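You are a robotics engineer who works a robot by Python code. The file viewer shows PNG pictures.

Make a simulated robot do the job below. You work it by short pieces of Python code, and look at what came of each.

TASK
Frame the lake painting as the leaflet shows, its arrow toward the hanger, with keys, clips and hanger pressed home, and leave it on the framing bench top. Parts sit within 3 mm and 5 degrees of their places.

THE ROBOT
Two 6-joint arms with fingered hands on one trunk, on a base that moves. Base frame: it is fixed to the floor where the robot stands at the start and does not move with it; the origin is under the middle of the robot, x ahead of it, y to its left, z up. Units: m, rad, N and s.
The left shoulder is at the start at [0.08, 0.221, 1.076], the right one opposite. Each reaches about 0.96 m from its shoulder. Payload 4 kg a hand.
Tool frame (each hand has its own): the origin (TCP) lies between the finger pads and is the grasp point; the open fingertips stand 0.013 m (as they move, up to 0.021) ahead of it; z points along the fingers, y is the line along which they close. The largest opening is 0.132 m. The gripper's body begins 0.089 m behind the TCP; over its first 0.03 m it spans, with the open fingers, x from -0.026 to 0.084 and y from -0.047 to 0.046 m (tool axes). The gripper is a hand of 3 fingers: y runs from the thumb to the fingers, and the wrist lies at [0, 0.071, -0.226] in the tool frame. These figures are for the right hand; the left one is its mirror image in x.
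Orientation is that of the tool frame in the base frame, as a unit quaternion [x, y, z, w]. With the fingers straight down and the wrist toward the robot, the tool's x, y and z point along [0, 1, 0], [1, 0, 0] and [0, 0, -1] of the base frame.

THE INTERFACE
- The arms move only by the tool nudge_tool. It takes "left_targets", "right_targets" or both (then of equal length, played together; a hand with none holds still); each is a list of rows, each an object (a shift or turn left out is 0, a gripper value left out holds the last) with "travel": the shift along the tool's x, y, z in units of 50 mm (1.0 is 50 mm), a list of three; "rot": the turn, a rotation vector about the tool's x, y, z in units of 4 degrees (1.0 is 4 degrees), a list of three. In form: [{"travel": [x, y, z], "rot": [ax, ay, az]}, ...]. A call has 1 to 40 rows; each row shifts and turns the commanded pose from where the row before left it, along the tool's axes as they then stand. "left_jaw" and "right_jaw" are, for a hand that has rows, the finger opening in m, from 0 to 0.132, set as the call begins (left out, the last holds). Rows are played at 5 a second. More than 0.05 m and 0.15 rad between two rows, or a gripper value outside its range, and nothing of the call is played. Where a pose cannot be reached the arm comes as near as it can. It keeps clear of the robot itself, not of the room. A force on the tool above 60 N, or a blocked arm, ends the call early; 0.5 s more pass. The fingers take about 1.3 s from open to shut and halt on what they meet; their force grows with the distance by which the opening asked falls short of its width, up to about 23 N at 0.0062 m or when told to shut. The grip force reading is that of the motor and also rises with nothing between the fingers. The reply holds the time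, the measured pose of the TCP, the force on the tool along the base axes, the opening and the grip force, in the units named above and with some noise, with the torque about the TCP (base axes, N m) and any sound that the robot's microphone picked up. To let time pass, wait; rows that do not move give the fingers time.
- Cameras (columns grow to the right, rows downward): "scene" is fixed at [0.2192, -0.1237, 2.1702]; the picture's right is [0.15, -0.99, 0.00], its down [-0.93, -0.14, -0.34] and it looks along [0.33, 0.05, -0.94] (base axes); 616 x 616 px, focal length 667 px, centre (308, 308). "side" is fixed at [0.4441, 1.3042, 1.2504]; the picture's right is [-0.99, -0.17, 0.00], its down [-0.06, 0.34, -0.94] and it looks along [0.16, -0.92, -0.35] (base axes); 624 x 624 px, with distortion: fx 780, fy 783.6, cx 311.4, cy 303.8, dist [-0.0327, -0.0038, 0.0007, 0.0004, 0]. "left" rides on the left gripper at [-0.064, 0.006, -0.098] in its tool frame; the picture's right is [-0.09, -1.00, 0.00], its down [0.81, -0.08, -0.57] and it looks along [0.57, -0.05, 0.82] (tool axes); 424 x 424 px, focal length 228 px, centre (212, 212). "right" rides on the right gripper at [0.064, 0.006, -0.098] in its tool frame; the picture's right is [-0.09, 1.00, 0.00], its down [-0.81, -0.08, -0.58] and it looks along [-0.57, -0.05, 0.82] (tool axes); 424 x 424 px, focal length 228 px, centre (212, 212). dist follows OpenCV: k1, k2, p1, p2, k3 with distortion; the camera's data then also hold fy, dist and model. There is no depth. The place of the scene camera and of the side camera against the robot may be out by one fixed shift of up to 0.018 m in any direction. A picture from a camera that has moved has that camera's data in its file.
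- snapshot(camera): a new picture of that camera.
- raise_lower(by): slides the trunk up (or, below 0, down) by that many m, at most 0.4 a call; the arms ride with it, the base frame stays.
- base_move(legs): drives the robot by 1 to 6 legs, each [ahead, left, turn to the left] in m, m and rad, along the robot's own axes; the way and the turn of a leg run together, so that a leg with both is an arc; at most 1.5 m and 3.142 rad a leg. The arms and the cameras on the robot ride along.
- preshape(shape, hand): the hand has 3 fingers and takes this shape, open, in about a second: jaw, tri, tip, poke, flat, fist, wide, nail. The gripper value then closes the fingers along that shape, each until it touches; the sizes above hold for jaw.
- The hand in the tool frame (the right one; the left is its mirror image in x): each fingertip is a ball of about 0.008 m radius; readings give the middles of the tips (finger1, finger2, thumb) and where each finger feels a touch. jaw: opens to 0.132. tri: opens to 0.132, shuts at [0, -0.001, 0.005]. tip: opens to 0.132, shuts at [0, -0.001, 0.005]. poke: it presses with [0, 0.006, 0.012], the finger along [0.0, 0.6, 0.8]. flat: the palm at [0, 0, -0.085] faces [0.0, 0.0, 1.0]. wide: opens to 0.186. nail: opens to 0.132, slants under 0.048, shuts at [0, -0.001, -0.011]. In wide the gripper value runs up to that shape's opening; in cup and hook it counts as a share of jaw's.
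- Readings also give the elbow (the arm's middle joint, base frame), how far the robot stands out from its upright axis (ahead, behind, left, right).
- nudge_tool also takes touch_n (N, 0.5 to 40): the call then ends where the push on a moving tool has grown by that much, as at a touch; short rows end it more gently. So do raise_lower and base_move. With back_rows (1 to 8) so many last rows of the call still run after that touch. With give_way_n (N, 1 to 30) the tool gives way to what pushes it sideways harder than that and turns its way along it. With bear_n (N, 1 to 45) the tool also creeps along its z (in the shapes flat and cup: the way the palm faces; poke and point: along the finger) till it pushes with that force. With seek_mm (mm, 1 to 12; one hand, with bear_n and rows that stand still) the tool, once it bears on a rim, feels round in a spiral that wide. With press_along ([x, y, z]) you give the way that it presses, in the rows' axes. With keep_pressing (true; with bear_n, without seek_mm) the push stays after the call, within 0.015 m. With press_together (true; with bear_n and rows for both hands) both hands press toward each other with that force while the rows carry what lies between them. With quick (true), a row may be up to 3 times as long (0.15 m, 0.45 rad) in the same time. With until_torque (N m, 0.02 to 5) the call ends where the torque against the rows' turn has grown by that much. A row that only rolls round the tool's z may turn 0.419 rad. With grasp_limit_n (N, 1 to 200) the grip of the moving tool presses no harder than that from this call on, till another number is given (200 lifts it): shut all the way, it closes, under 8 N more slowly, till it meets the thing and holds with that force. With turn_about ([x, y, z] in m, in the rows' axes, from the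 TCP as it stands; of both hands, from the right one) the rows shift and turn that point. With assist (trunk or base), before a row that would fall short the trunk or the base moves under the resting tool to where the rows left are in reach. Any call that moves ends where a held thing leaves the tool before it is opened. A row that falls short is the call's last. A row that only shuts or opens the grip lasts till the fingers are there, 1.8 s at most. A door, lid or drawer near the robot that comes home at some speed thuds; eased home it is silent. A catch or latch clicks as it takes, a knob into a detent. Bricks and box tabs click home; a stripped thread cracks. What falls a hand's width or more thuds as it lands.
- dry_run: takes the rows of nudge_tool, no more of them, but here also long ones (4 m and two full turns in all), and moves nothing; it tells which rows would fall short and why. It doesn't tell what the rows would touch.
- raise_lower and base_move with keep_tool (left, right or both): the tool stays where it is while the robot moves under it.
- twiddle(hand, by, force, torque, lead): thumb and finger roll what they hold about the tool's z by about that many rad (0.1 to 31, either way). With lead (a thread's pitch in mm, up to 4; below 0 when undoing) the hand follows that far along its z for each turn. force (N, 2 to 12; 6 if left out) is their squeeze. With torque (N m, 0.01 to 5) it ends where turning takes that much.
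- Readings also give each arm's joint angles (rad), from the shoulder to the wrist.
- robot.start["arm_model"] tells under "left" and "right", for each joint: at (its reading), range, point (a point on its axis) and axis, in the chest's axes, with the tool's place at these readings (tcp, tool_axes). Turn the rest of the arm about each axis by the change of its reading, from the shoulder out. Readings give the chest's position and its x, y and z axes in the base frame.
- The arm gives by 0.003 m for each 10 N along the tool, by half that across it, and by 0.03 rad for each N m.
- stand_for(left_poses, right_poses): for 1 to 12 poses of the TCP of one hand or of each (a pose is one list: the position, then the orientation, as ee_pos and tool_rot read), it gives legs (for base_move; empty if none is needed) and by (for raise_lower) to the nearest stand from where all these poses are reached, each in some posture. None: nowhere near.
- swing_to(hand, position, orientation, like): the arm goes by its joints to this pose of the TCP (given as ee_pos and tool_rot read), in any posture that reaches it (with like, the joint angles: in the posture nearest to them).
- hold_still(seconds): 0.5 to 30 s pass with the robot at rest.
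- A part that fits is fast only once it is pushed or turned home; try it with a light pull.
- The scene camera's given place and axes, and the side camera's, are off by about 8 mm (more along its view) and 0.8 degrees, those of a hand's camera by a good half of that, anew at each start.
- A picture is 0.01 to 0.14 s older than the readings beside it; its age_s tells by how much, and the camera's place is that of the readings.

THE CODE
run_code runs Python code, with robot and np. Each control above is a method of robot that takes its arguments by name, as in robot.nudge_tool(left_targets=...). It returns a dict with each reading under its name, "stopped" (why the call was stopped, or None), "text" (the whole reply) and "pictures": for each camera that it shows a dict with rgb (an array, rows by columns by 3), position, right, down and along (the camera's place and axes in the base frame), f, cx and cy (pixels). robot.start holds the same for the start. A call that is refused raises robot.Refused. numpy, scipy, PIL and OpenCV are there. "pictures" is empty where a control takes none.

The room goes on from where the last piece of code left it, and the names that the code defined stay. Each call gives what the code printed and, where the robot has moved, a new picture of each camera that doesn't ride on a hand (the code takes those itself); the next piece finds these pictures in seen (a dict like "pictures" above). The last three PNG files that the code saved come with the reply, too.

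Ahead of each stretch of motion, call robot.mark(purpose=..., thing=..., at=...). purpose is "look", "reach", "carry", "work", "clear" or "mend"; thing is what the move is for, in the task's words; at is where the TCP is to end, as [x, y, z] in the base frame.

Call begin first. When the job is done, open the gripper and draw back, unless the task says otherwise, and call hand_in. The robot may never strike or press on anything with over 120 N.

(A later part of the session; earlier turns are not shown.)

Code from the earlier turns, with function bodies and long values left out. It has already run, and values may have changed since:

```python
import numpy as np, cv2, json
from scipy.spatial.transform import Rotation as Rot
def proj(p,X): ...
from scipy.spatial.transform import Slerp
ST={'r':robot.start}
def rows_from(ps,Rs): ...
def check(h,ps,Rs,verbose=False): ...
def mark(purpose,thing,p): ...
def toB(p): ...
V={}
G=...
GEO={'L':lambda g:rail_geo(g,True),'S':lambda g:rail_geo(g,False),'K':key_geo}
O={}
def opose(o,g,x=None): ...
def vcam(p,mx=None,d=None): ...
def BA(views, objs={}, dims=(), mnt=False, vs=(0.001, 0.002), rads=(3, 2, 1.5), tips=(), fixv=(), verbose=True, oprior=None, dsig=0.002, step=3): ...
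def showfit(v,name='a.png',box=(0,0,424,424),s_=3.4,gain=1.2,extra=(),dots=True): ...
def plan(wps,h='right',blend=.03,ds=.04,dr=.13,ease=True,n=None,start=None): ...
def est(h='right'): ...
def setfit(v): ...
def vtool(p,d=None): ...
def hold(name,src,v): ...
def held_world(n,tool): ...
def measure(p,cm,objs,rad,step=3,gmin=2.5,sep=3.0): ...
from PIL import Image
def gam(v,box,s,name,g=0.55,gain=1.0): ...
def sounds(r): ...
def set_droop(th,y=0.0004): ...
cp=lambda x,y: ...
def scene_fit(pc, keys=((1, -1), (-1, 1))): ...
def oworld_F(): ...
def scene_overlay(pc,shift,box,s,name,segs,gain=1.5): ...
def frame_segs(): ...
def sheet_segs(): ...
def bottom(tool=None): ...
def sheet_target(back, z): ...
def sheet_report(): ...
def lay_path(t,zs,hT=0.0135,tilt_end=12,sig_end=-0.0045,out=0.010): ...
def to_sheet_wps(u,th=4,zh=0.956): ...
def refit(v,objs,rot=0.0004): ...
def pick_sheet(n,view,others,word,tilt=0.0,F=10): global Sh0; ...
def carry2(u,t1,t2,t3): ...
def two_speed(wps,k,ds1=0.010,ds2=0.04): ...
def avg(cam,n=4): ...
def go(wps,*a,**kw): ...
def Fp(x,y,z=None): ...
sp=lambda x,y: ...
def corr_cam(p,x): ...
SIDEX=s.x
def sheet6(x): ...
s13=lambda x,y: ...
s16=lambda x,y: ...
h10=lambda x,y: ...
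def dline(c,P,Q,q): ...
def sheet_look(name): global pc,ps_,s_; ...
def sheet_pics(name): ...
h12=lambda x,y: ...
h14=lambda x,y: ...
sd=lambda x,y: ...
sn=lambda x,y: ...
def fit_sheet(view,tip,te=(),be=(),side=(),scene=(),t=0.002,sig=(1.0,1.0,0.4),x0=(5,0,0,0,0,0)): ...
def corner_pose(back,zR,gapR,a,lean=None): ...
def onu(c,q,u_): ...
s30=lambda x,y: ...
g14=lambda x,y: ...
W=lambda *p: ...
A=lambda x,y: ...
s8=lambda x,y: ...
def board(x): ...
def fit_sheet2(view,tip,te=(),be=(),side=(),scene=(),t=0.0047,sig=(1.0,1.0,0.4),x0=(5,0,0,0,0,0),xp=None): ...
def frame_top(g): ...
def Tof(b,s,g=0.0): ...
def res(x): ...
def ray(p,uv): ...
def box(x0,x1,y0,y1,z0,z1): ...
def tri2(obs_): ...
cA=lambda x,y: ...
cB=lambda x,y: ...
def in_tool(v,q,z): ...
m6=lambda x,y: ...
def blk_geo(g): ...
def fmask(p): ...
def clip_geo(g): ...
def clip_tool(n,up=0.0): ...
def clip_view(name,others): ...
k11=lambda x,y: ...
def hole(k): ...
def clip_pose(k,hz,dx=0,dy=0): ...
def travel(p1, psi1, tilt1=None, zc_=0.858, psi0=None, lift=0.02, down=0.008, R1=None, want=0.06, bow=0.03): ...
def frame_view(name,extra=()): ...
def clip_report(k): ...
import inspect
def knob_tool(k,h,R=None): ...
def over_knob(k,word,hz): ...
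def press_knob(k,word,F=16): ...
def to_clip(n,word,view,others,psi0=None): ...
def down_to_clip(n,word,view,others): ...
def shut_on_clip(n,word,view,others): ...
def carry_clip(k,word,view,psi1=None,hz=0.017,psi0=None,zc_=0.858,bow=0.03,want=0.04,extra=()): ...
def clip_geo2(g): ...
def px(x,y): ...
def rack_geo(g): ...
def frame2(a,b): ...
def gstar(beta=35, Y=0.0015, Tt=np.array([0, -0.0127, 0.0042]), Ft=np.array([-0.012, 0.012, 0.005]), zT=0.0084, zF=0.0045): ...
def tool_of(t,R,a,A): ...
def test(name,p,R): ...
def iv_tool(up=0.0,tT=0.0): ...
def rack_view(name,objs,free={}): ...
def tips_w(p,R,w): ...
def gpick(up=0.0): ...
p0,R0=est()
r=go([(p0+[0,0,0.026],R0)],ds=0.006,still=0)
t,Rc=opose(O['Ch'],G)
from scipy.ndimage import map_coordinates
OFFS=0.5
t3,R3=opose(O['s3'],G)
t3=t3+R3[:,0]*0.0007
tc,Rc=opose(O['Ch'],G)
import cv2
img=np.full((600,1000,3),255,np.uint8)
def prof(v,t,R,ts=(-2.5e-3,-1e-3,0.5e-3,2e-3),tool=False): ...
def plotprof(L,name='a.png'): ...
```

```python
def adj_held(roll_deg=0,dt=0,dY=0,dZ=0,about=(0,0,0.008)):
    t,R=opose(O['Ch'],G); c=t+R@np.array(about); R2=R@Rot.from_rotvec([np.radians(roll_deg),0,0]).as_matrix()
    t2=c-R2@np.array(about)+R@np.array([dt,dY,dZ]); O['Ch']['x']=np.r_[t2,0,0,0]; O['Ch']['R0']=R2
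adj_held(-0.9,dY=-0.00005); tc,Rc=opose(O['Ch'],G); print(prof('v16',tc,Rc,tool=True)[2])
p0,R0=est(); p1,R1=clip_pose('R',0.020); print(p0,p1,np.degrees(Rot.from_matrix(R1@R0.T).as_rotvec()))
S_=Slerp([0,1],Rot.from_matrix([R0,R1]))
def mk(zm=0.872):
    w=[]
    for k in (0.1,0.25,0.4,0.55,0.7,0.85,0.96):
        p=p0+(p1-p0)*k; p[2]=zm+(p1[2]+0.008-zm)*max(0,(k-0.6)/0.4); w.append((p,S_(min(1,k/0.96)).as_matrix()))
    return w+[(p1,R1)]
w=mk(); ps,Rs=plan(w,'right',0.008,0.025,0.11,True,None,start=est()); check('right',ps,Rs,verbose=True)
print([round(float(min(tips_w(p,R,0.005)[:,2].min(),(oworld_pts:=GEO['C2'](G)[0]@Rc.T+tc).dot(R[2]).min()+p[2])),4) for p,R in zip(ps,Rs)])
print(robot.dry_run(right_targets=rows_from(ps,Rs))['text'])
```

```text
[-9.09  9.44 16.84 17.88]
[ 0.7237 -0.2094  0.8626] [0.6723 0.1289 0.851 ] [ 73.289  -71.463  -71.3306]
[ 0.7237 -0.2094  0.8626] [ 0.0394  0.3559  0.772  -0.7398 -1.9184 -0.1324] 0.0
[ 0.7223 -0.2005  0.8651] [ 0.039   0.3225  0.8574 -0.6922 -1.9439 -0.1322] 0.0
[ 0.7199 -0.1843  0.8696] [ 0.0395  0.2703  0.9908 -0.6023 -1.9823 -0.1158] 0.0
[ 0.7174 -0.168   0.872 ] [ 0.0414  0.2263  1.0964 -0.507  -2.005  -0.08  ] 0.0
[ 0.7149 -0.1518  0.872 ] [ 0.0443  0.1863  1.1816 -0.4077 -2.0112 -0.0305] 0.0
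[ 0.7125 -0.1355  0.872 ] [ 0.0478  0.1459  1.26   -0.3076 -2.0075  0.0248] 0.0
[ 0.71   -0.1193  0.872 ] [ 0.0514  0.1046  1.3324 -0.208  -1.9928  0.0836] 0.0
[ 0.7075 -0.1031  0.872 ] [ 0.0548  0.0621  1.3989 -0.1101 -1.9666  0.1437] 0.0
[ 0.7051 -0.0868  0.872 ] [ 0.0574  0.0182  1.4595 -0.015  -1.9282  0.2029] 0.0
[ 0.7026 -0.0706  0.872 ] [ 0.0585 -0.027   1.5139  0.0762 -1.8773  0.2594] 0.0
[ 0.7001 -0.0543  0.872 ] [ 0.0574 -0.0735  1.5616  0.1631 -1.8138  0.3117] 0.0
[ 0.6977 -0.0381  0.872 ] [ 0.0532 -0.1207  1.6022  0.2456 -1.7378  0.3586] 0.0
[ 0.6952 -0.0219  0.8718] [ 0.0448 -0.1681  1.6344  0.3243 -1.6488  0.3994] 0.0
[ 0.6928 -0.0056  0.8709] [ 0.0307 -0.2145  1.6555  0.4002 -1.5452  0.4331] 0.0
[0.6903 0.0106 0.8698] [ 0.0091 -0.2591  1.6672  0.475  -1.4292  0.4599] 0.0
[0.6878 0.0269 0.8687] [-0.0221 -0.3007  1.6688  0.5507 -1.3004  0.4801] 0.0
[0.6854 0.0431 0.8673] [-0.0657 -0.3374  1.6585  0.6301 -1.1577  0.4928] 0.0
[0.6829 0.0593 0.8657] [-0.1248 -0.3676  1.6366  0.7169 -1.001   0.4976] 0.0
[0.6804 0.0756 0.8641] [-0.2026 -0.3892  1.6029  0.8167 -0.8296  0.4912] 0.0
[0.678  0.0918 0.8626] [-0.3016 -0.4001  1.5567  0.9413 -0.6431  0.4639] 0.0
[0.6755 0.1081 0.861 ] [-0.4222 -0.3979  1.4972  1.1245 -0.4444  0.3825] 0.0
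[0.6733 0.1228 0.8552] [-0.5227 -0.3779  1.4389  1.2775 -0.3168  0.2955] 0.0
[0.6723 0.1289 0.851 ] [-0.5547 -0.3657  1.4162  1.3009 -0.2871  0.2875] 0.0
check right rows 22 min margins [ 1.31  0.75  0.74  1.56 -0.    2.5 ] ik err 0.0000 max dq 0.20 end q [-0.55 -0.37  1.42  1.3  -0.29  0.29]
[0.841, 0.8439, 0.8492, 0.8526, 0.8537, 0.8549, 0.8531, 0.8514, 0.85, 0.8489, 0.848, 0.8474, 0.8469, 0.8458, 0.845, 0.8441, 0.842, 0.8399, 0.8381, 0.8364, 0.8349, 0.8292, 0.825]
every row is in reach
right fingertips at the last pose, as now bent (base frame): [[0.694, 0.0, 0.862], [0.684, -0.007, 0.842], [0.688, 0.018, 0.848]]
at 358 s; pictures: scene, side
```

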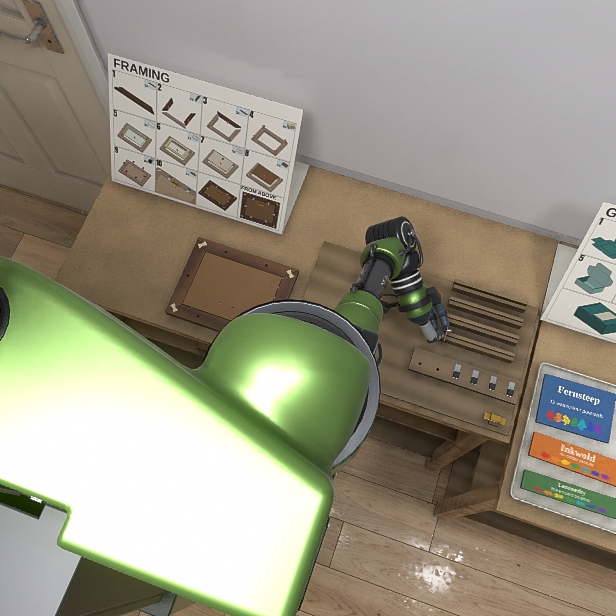

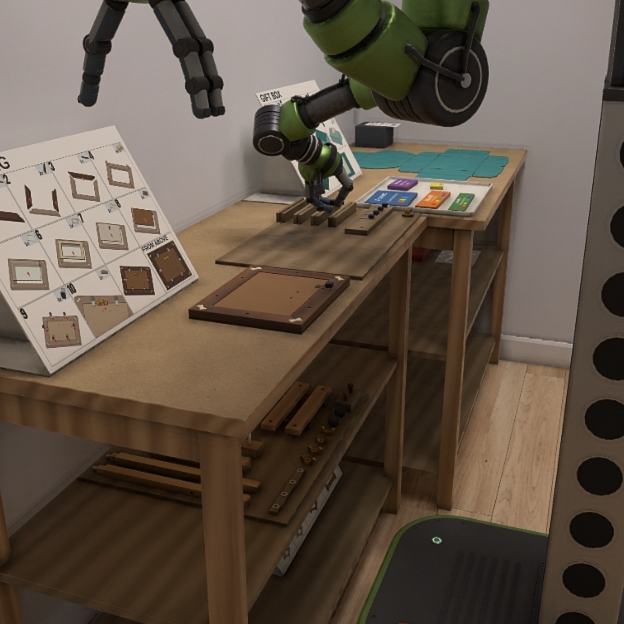

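```python
def mk(zm=0.870):
    w=[]
    for k in (0.1,0.25,0.4,0.55,0.7,0.85,0.96):
        p=p0+(p1-p0)*k; p[2]=zm+(p1[2]+0.006-zm)*max(0,(k-0.6)/0.4)
        ex=Rot.from_rotvec([0,-np.radians(8)*np.sin(np.pi*min(1,k/0.7))**0.7 if k<0.7 else 0,0]).as_matrix()
        w.append((p,ex@S_(min(1,k/0.96)).as_matrix()))
    return w+[(p1,R1)]
w=mk()
mark('carry','clip 2 to its hole in the right rail, rolled upright',clip_pose('R',0.004)[0])
r=go(w,blend=0.008,ds=0.028,dr=0.12,still=2); print(r['right_fingertips'])
frame_view('v17',['Ch','k1']); clip_report('R'); showfit('v17','a.png',box=(110,110,320,320),s_=4.8); gam('v17',(170,160,260,250),11,'b.png',0.6,1.2)
tc,Rc=opose(O['Ch'],G); plotprof([('v14',t3,R3,False),('v16',tc,Rc,True),('v17',tc,Rc,True)],'c.png')
```

```text
check right rows 21 min margins [1.31 0.76 0.74 1.56 0.05 2.51] ik err 0.0000 max dq 0.21 end q [-0.55 -0.37  1.42  1.3  -0.29  0.29]
t 363.9 right p [0.6733 0.1283 0.853 ] psi -78.7 F [-0.1  0.2  0. ] w 0.0059 grip 3.2 stopped None
    {'right_touch': [None, [-0.0095, 0.0046, 0.006], [-0.0028, -0.0064, 0.004]]}
   cam [0.6705 0.1281 0.852 ] err mm [-1.8 -0.8  1. ] deg [0.05 0.31 0.21]
[[0.0122, 0.0077, 0.0052], [-0.0118, 0.0107, 0.0055], [-0.0005, -0.0116, 0.0035]]
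v17 d [-0.24 -0.28  1.17] [-0.02  0.04  0.01] {'F': (483, 0.52)}
clip origin rel hole mm [-0.6   0.68 21.71] pin tip [-0.59  0.71 10.71] rot [ 0.2 -0.   0.1]
v14 [-9.34  9.66 16.34 16.58]
v16 [-9.09  9.44 16.84 17.88]
v17 [-9.09  9.44 16.84 17.88]
at 364 s; pictures: scene, side, a.png, b.png, c.png
```

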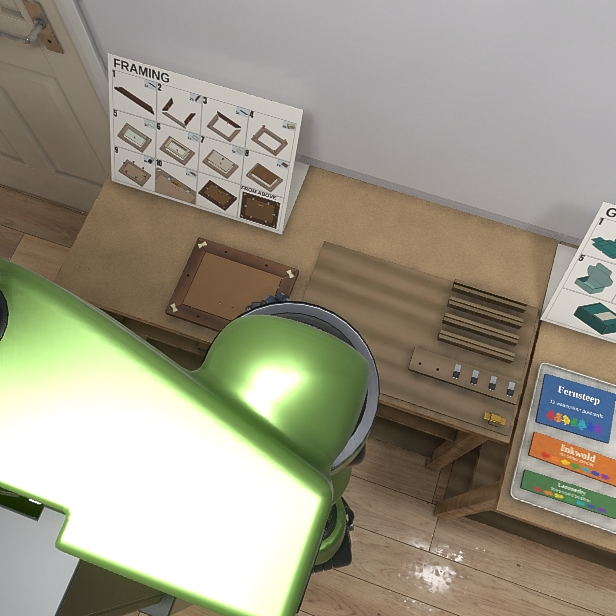

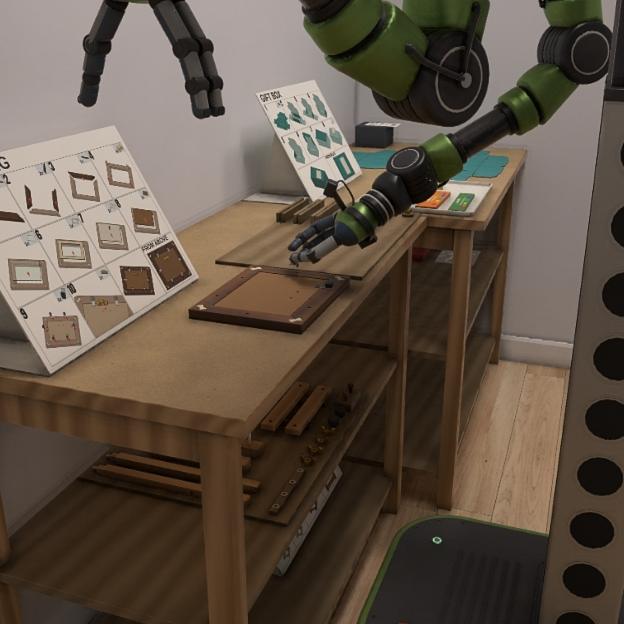

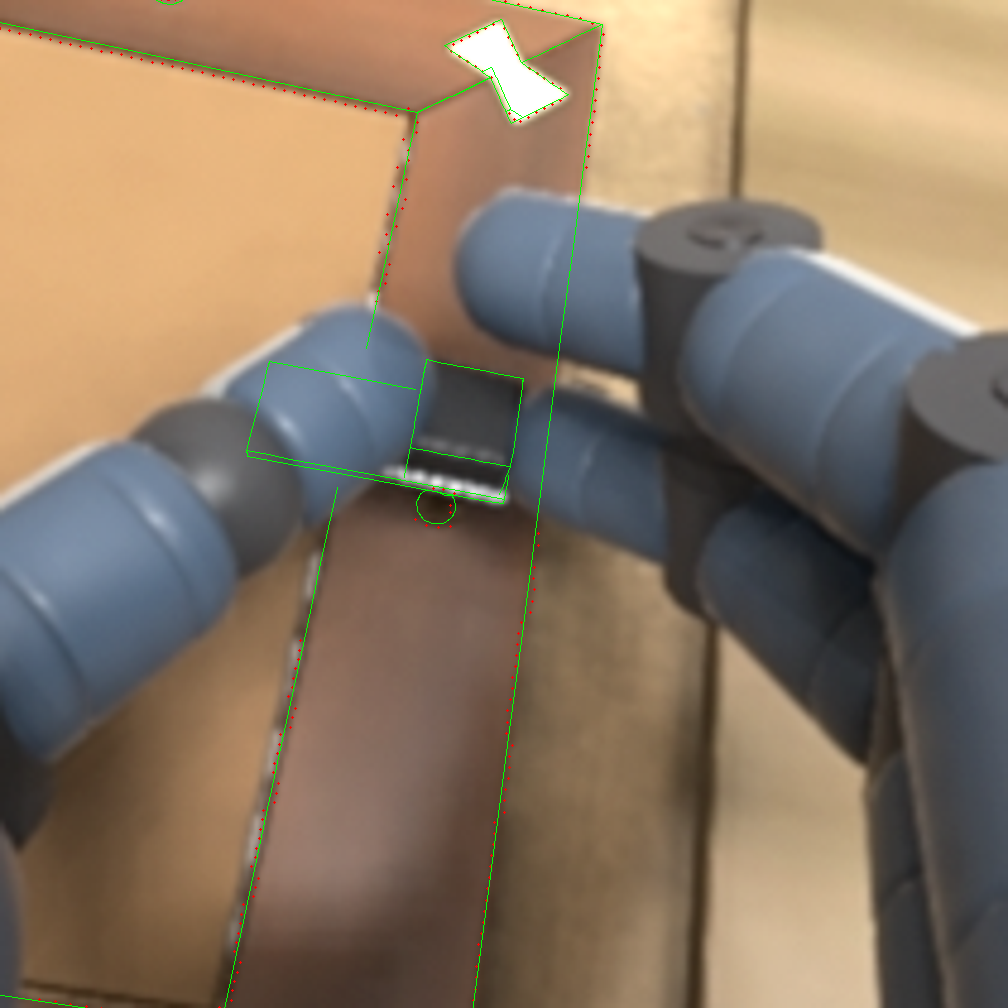

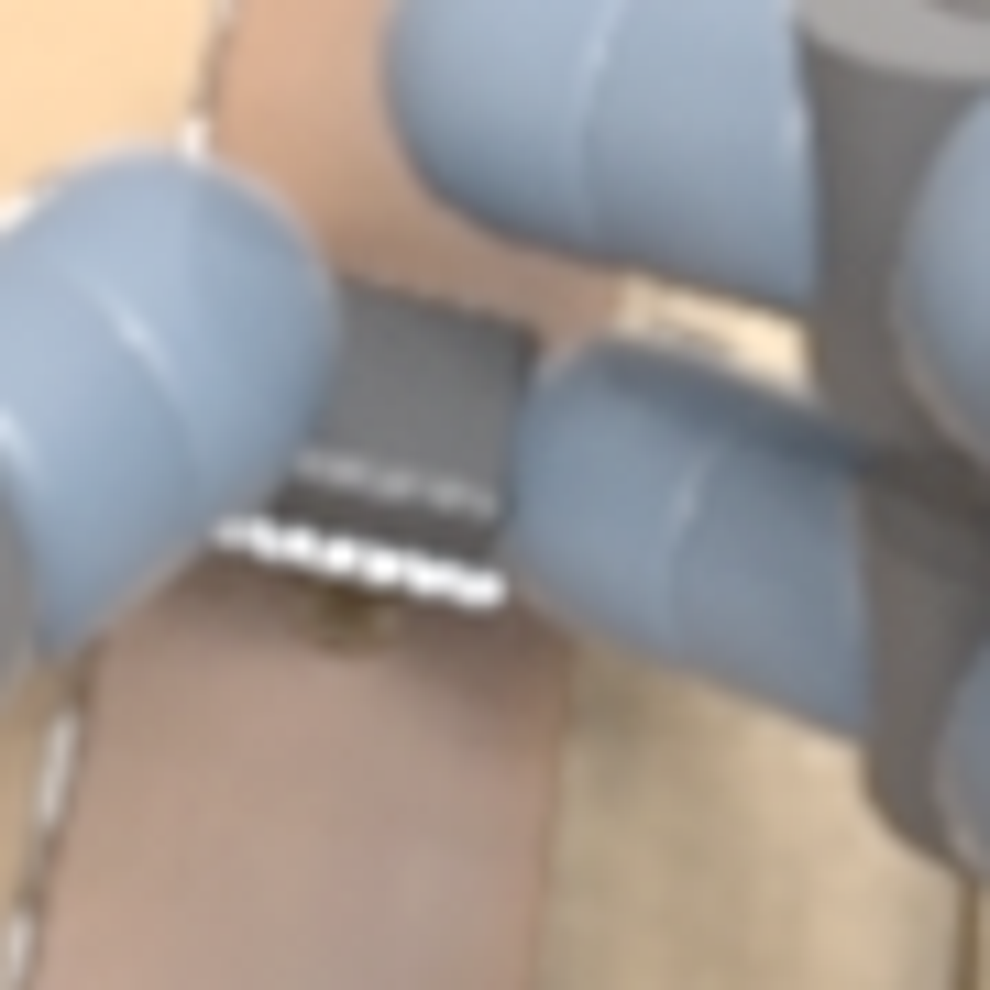

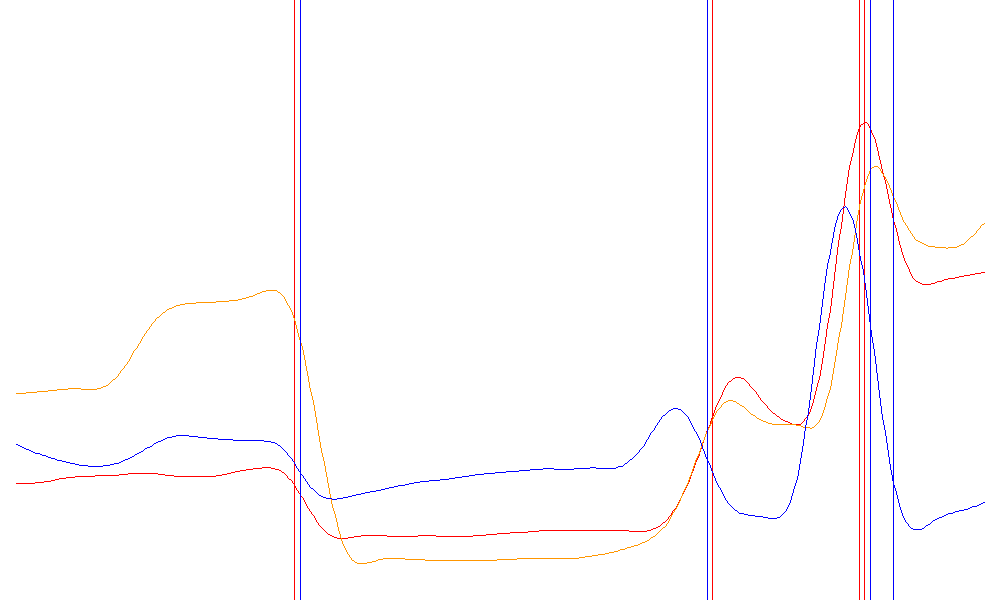

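```python
adj_held(0,dY=-0.00015)
V['v17']['objs']=['F']; BA(['v17'],{},vs=(0.002,0.002),step=2,rads=(2,1.5,1.2)); setfit('v17'); V['v17']['objs']=['F','Ch','k1']; clip_report('R')
showfit('v17','a.png',box=(180,190,230,240),s_=20,gain=2.2,dots=False)
showfit('v17','b.png',s_=2.4)
S=avg('side',10)
im=np.asarray(S['rgb']).astype(float)/255
Image.fromarray((np.clip(1.3*im**0.7,0,1)*255).astype(np.uint8)).crop((270,240,330,295)).resize((1020,935),Image.BICUBIC).save('c.png')
```

```text
v17 d [0.31 0.06 1.84] [-0.12  0.54  0.05] {'F': (475, 0.37)}
clip origin rel hole mm [-0.28  0.11 22.36] pin tip [-0.3   0.25 11.36] rot [0.7 0.1 0.1]
at 364 s; pictures: a.png, b.png, c.png
```

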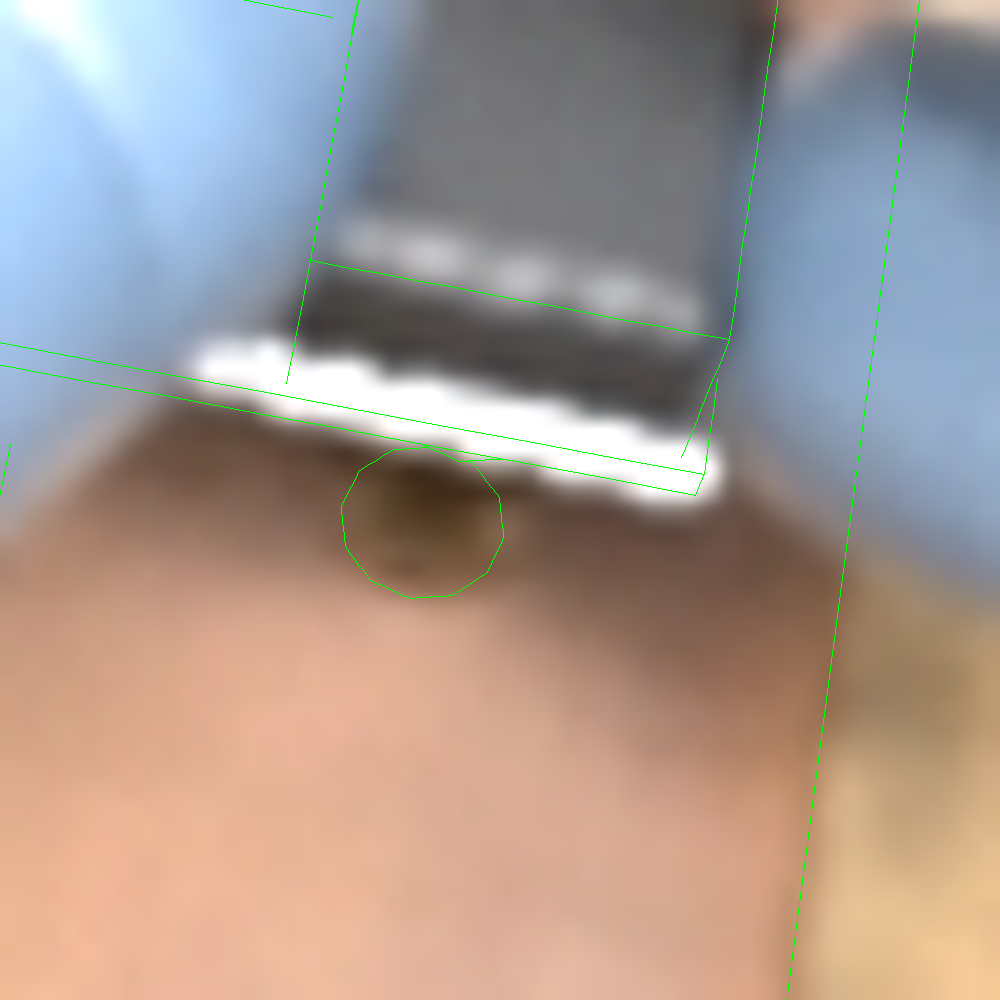

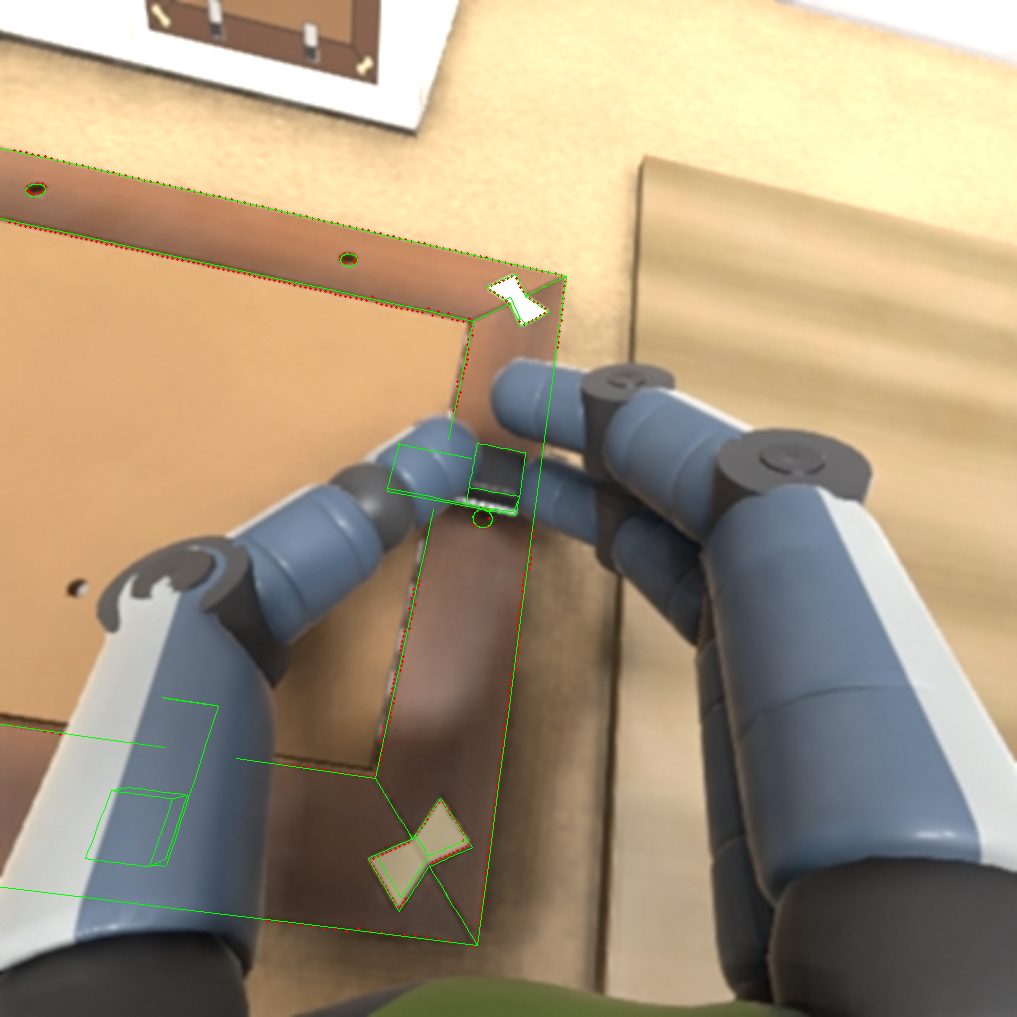

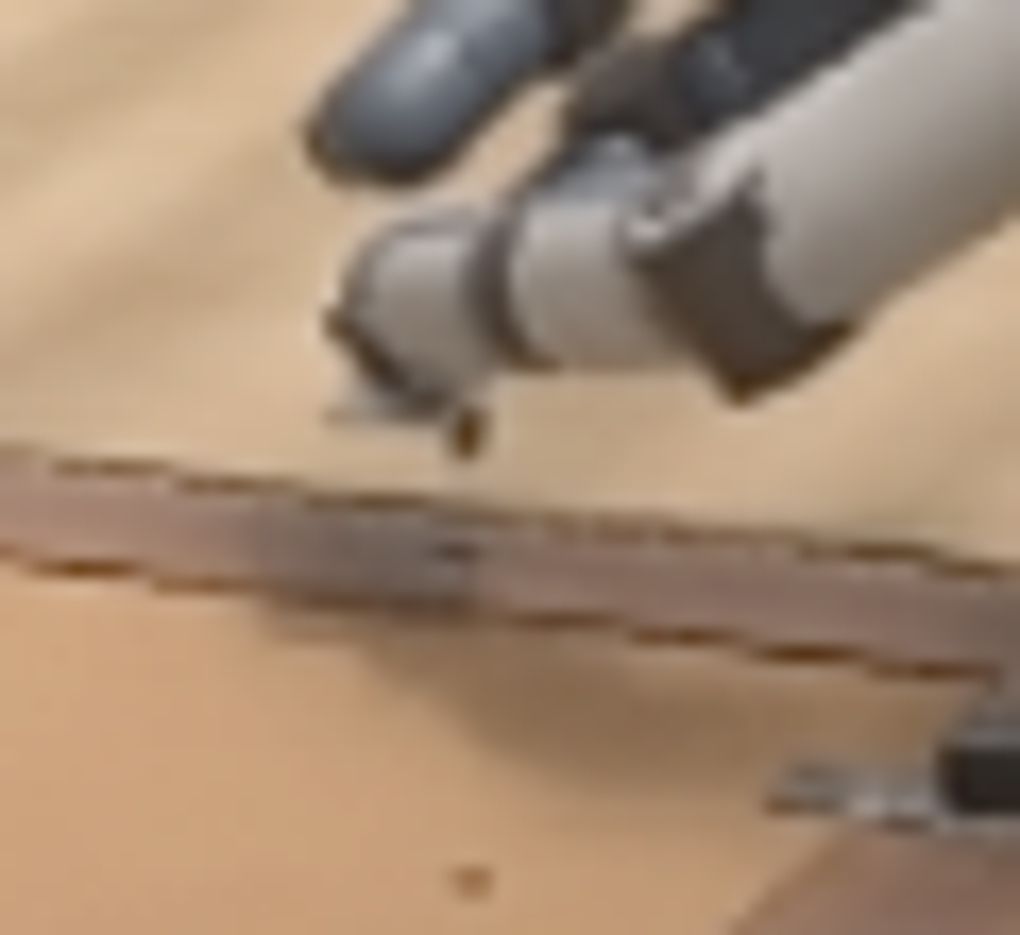

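```python
S=avg('side',24); im=np.asarray(S['rgb']).astype(float)
np.set_printoptions(linewidth=200)
print('cols',list(range(291,304)))
for y in range(262,276): print(y,np.round(im[y,291:304].mean(1)).astype(int))
cs=corr_cam(toB(S) if 'toB' in globals() else S,SIDEX)
t,Rc=held_world('Ch',est()); P=hole('R')[0]
print(proj(cs,P),proj(cs,t+Rc@np.array([0,0,-0.0105])),proj(cs,P+[0,0,0.011]),proj(cs,P+[-0.001,0,0]))
for nm,x in {'tongue L':[0.0238,-0.006,0],'tongue R':[0.0238,0.006,0]}.items(): print(nm,proj(cs,t+Rc@np.array(x)))
Image.fromarray(np.clip(im*1.3,0,255).astype(np.uint8)).crop((284,256,308,280)).resize((960,960),Image.NEAREST).save('a.png')
```

```text
cols [291, 292, 293, 294, 295, 296, 297, 298, 299, 300, 301, 302, 303]
262 [57 28 24 38 41 46 56 65 87 88 85 84 89]
263 [74 54 38 29 26 39 59 78 96 92 90 91 91]
264 [73 61 47 40 41 50 31 54 94 92 91 90 89]
265 [92 92 90 85 81 49 22 55 97 95 92 92 91]
266 [102 102 100  99  97  62  33  70  95  93  92  92  92]
267 [98 96 96 96 97 86 79 91 93 92 91 91 91]
268 [88 89 90 93 95 91 87 89 89 89 89 91 91]
269 [36 36 39 41 52 59 62 67 74 77 79 84 88]
270 [55 51 54 54 47 42 42 44 45 51 55 51 55]
271 [48 48 48 49 48 49 52 57 54 55 60 51 48]
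272 [45 45 45 45 37 29 30 44 51 52 54 54 55]
273 [44 43 44 45 48 49 44 52 55 54 53 53 53]
274 [39 38 40 41 43 43 44 53 56 59 59 59 58]
275 [31 32 29 28 30 29 34 44 50 56 58 59 58]
[312.032  253.0981] [312.2147 247.0864] [312.0283 247.5434] [312.4845 253.1732]
tongue L [303.0714 244.3825]
tongue R [308.5752 245.1941]
at 364 s; pictures: a.png
```

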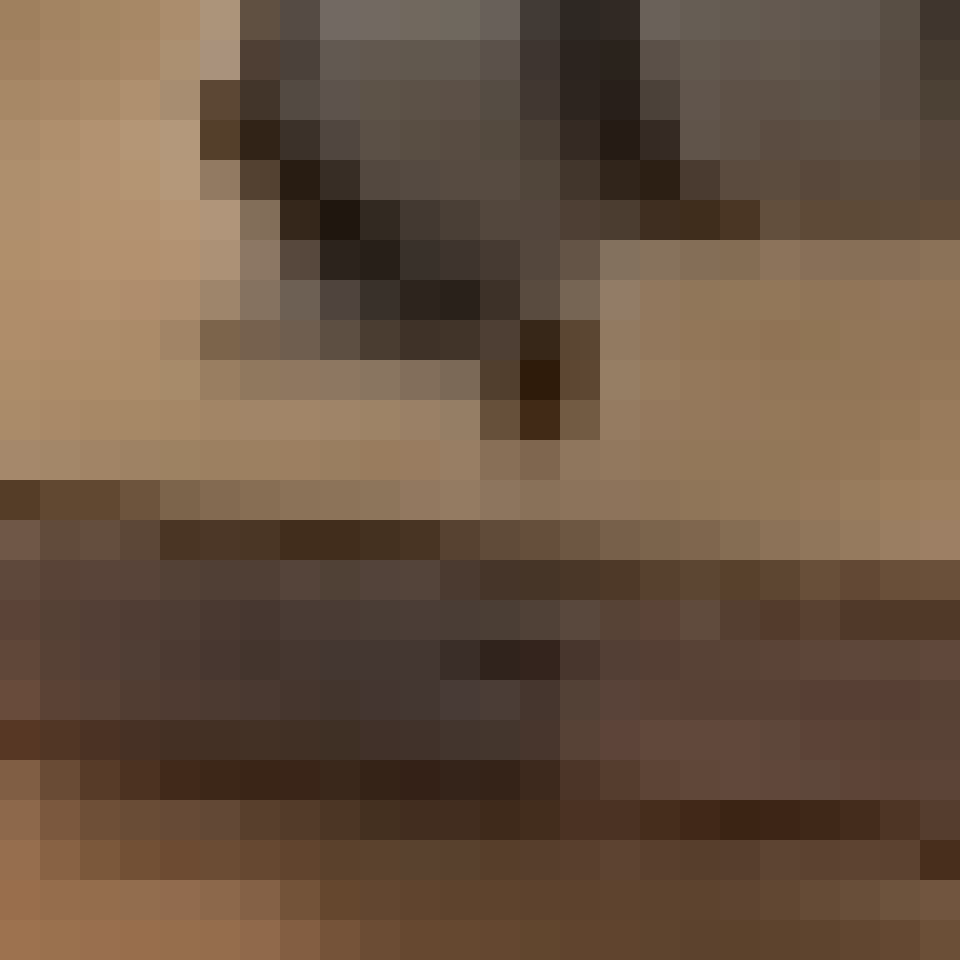

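```python
p0,R0=est(); d=np.array([0.0005,0.0001,-0.008])
r=go([(p0+d,R0)],ds=0.003,still=2)
def side_rows(n=24,ys=range(264,276)):
    S=avg('side',n); im=np.asarray(S['rgb']).astype(float)
    print('col',np.arange(291,304))
    for y in ys: print(y,np.round(im[y,291:304].mean(1)).astype(int))
    Image.fromarray(np.clip(im*1.8,0,255).astype(np.uint8)).crop((280,252,312,284)).resize((960,960),Image.BICUBIC).save('c.png')
frame_view('v18',['Ch','k1']); clip_report('R'); showfit('v18','a.png',box=(180,180,240,240),s_=16,gain=2.0,dots=False); side_rows()
```

```text
check right rows 5 min margins [1.32 0.78 1.13 1.56 1.7  2.64] ik err 0.0000 max dq 0.04 end q [-0.54 -0.35  1.4   1.3  -0.3   0.28]
t 365.5 right p [0.6733 0.129  0.8435] psi -78.7 F [ 0.7 -0.1 -0.3] w 0.0059 grip 3.0 stopped None
    {'right_touch': [None, [-0.0092, 0.0053, 0.006], [-0.0036, -0.006, 0.0042]]}
   cam [0.6716 0.1282 0.8444] err mm [-1.1 -0.5 -1.1] deg [ 0.1  -0.38  0.11]
v18 d [0.16 0.53 0.05] [-0.02  0.05  0.01] {'F': (499, 0.41)}
clip origin rel hole mm [ 0.24 -0.32 13.85] pin tip [ 0.23 -0.21  2.85] rot [0.6 0.  0.2]
col [291 292 293 294 295 296 297 298 299 300 301 302 303]
264 [34 55 60 59 57 53 43 30 23 42 59 63 56]
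265 [21 37 52 54 55 53 49 35 25 23 39 55 55]
266 [25 16 30 43 46 46 46 40 45 54 52 59 59]
267 [55 35 39 44 44 48 45 58 83 91 87 85 84]
268 [79 63 45 40 45 34 24 65 83 84 82 85 88]
269 [76 69 50 44 38 10  9 50 69 72 73 77 82]
270 [48 46 44 45 31  9 10 34 44 50 53 48 52]
271 [40 39 37 37 35 26 32 48 50 52 57 49 46]
272 [41 40 36 35 29 21 25 39 46 47 50 51 52]
273 [41 39 36 35 38 41 37 44 46 47 48 49 50]
274 [34 34 36 37 37 37 38 45 48 49 50 51 51]
275 [28 29 25 25 26 25 29 36 39 46 49 52 52]
at 365 s; pictures: scene, side, a.png, c.png
```

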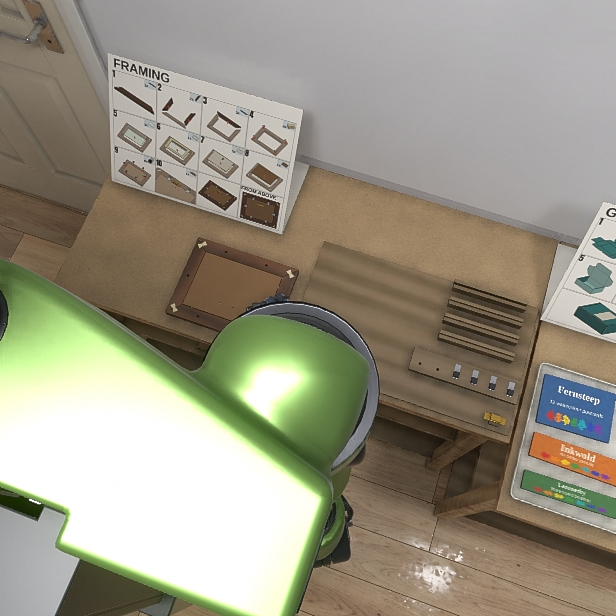

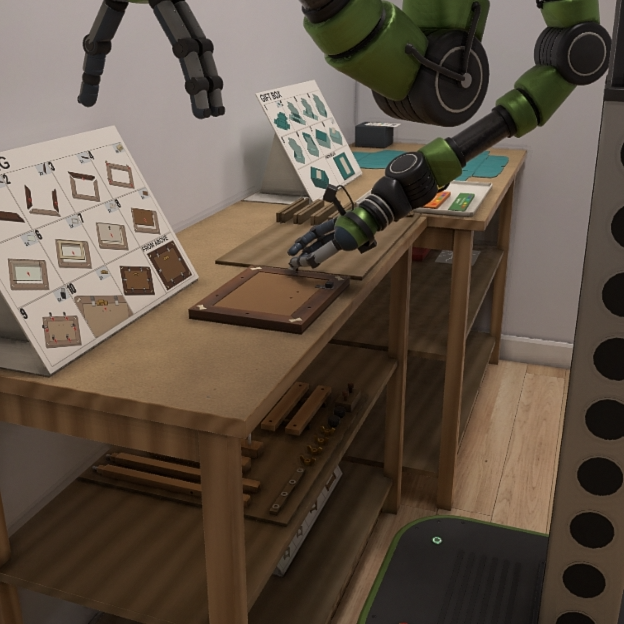

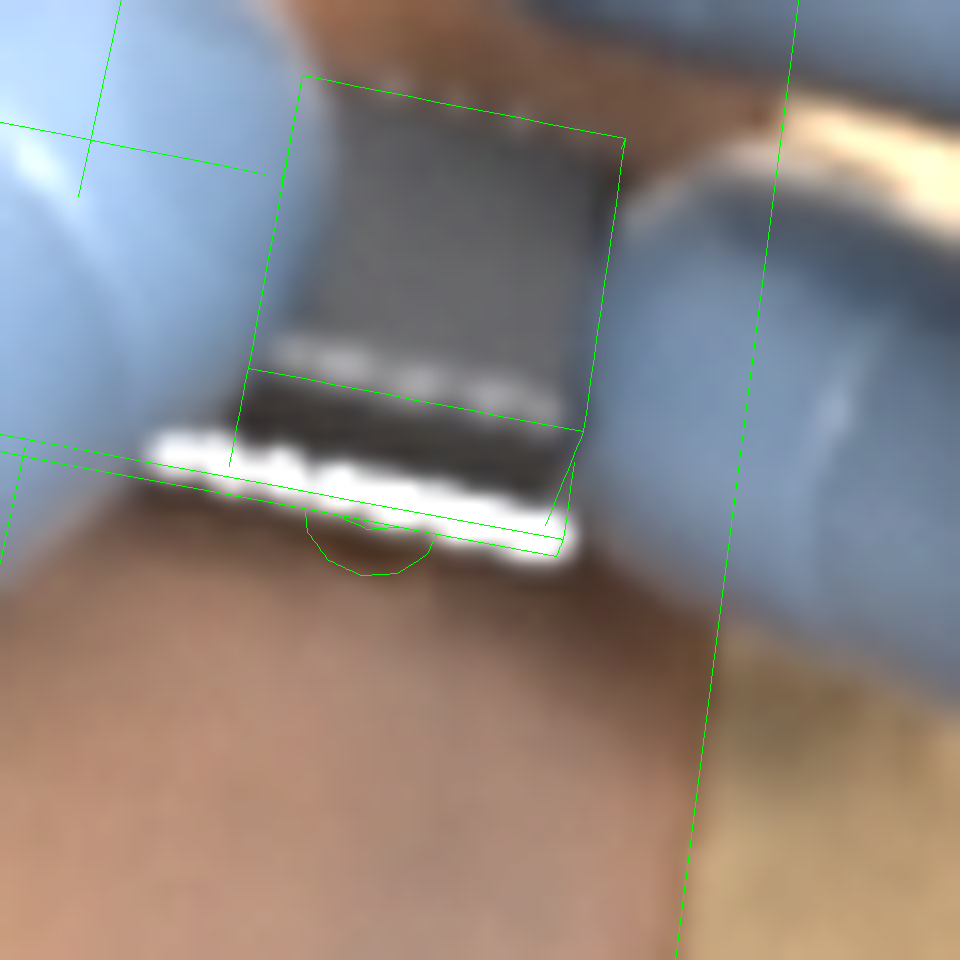

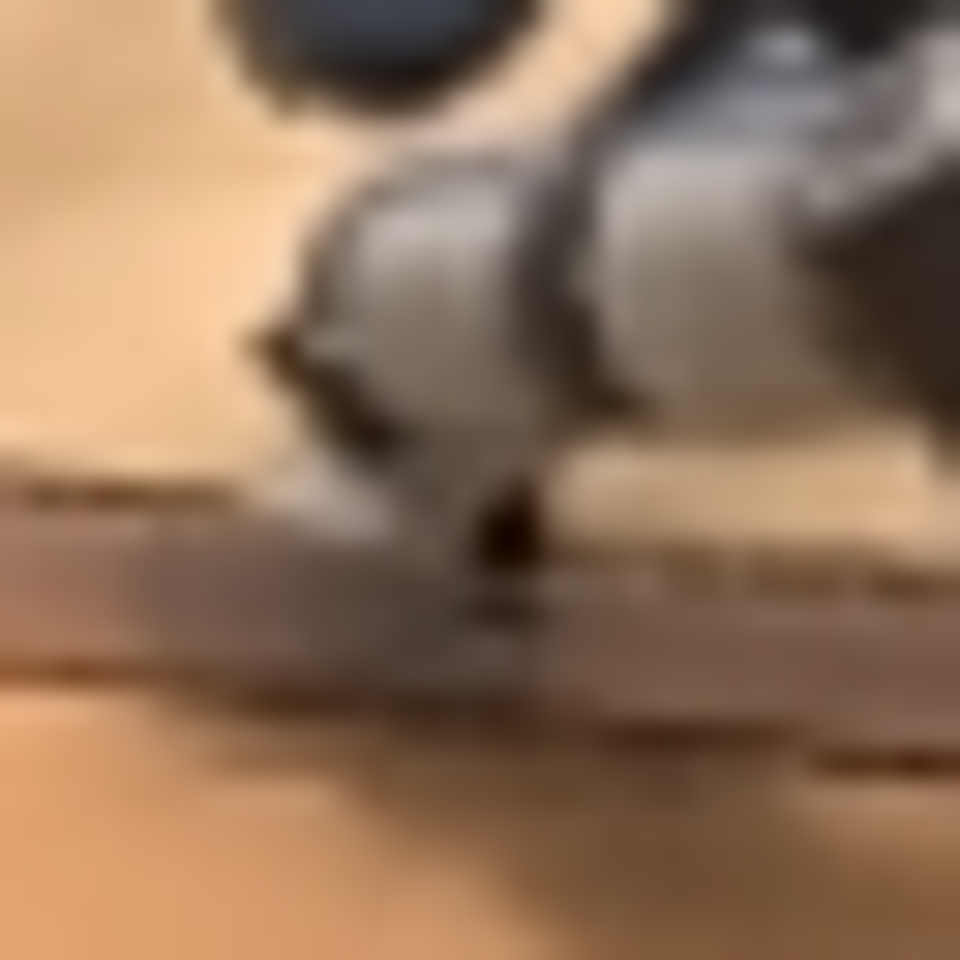

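```python
p0,R0=est(); d=np.array([0.0,-0.0002,0])
r=go([(p0+d+[0,0,-0.001],R0),(p0+d+[0,0,-0.0088],R0)],ds=0.0011,blend=0.0,ease=False,touch_n=2.0,still=1); print(sounds(r))
frame_view('v19',['Ch','k1']); clip_report('R'); showfit('v19','a.png',box=(180,180,240,240),s_=16,gain=2.0,dots=False); side_rows(12)
```

```text
check right rows 9 min margins [1.32 0.8  1.17 1.46 1.71 2.73] ik err 0.0000 max dq 0.03 end q [-0.54 -0.34  1.35  1.4  -0.3   0.18]
t 367.7 right p [0.6735 0.1294 0.8353] psi -78.7 F [ 0.1 -1.1  1. ] w 0.0059 grip 3.2 stopped None
    {'right_touch': [None, [-0.0099, 0.0054, 0.0061], [-0.0045, -0.0056, 0.0043]]}
   cam [0.6719 0.129  0.8354] err mm [-0.8  0.1 -0.7] deg [ 0.07 -0.33  0.1 ]
[]
v19 d [-0.31  0.04  0.52] [-0.01  0.04 -0.01] {'F': (483, 0.36)}
clip origin rel hole mm [0.18 0.08 5.25] pin tip [ 0.17  0.17 -5.75] rot [0.5 0.  0.2]
col [291 292 293 294 295 296 297 298 299 300 301 302 303]
264 [ 67  91  99  98 100  88  52  36  53  88  86  82  79]
265 [69 90 87 85 88 73 40 31 51 77 75 71 68]
266 [66 76 73 72 75 61 36 29 52 72 68 66 63]
267 [55 67 65 64 65 55 35 25 33 70 66 64 61]
268 [53 58 57 58 57 48 34 26 25 56 65 62 60]
269 [26 47 53 52 50 46 40 28 19 30 58 57 56]
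270 [22 30 46 47 46 44 40 35 24 21 38 48 52]
271 [35 19 28 40 47 48 52 52 36 30 31 39 47]
272 [69 53 55 59 62 66 70 50 35 35 38 42 45]
273 [73 65 59 58 62 67 49 35 35 39 42 43 45]
274 [62 60 58 60 59 37 21 29 33 40 42 44 46]
275 [32 32 31 36 26 12 12 21 28 37 41 45 47]
at 368 s; pictures: scene, side, a.png, c.png
```

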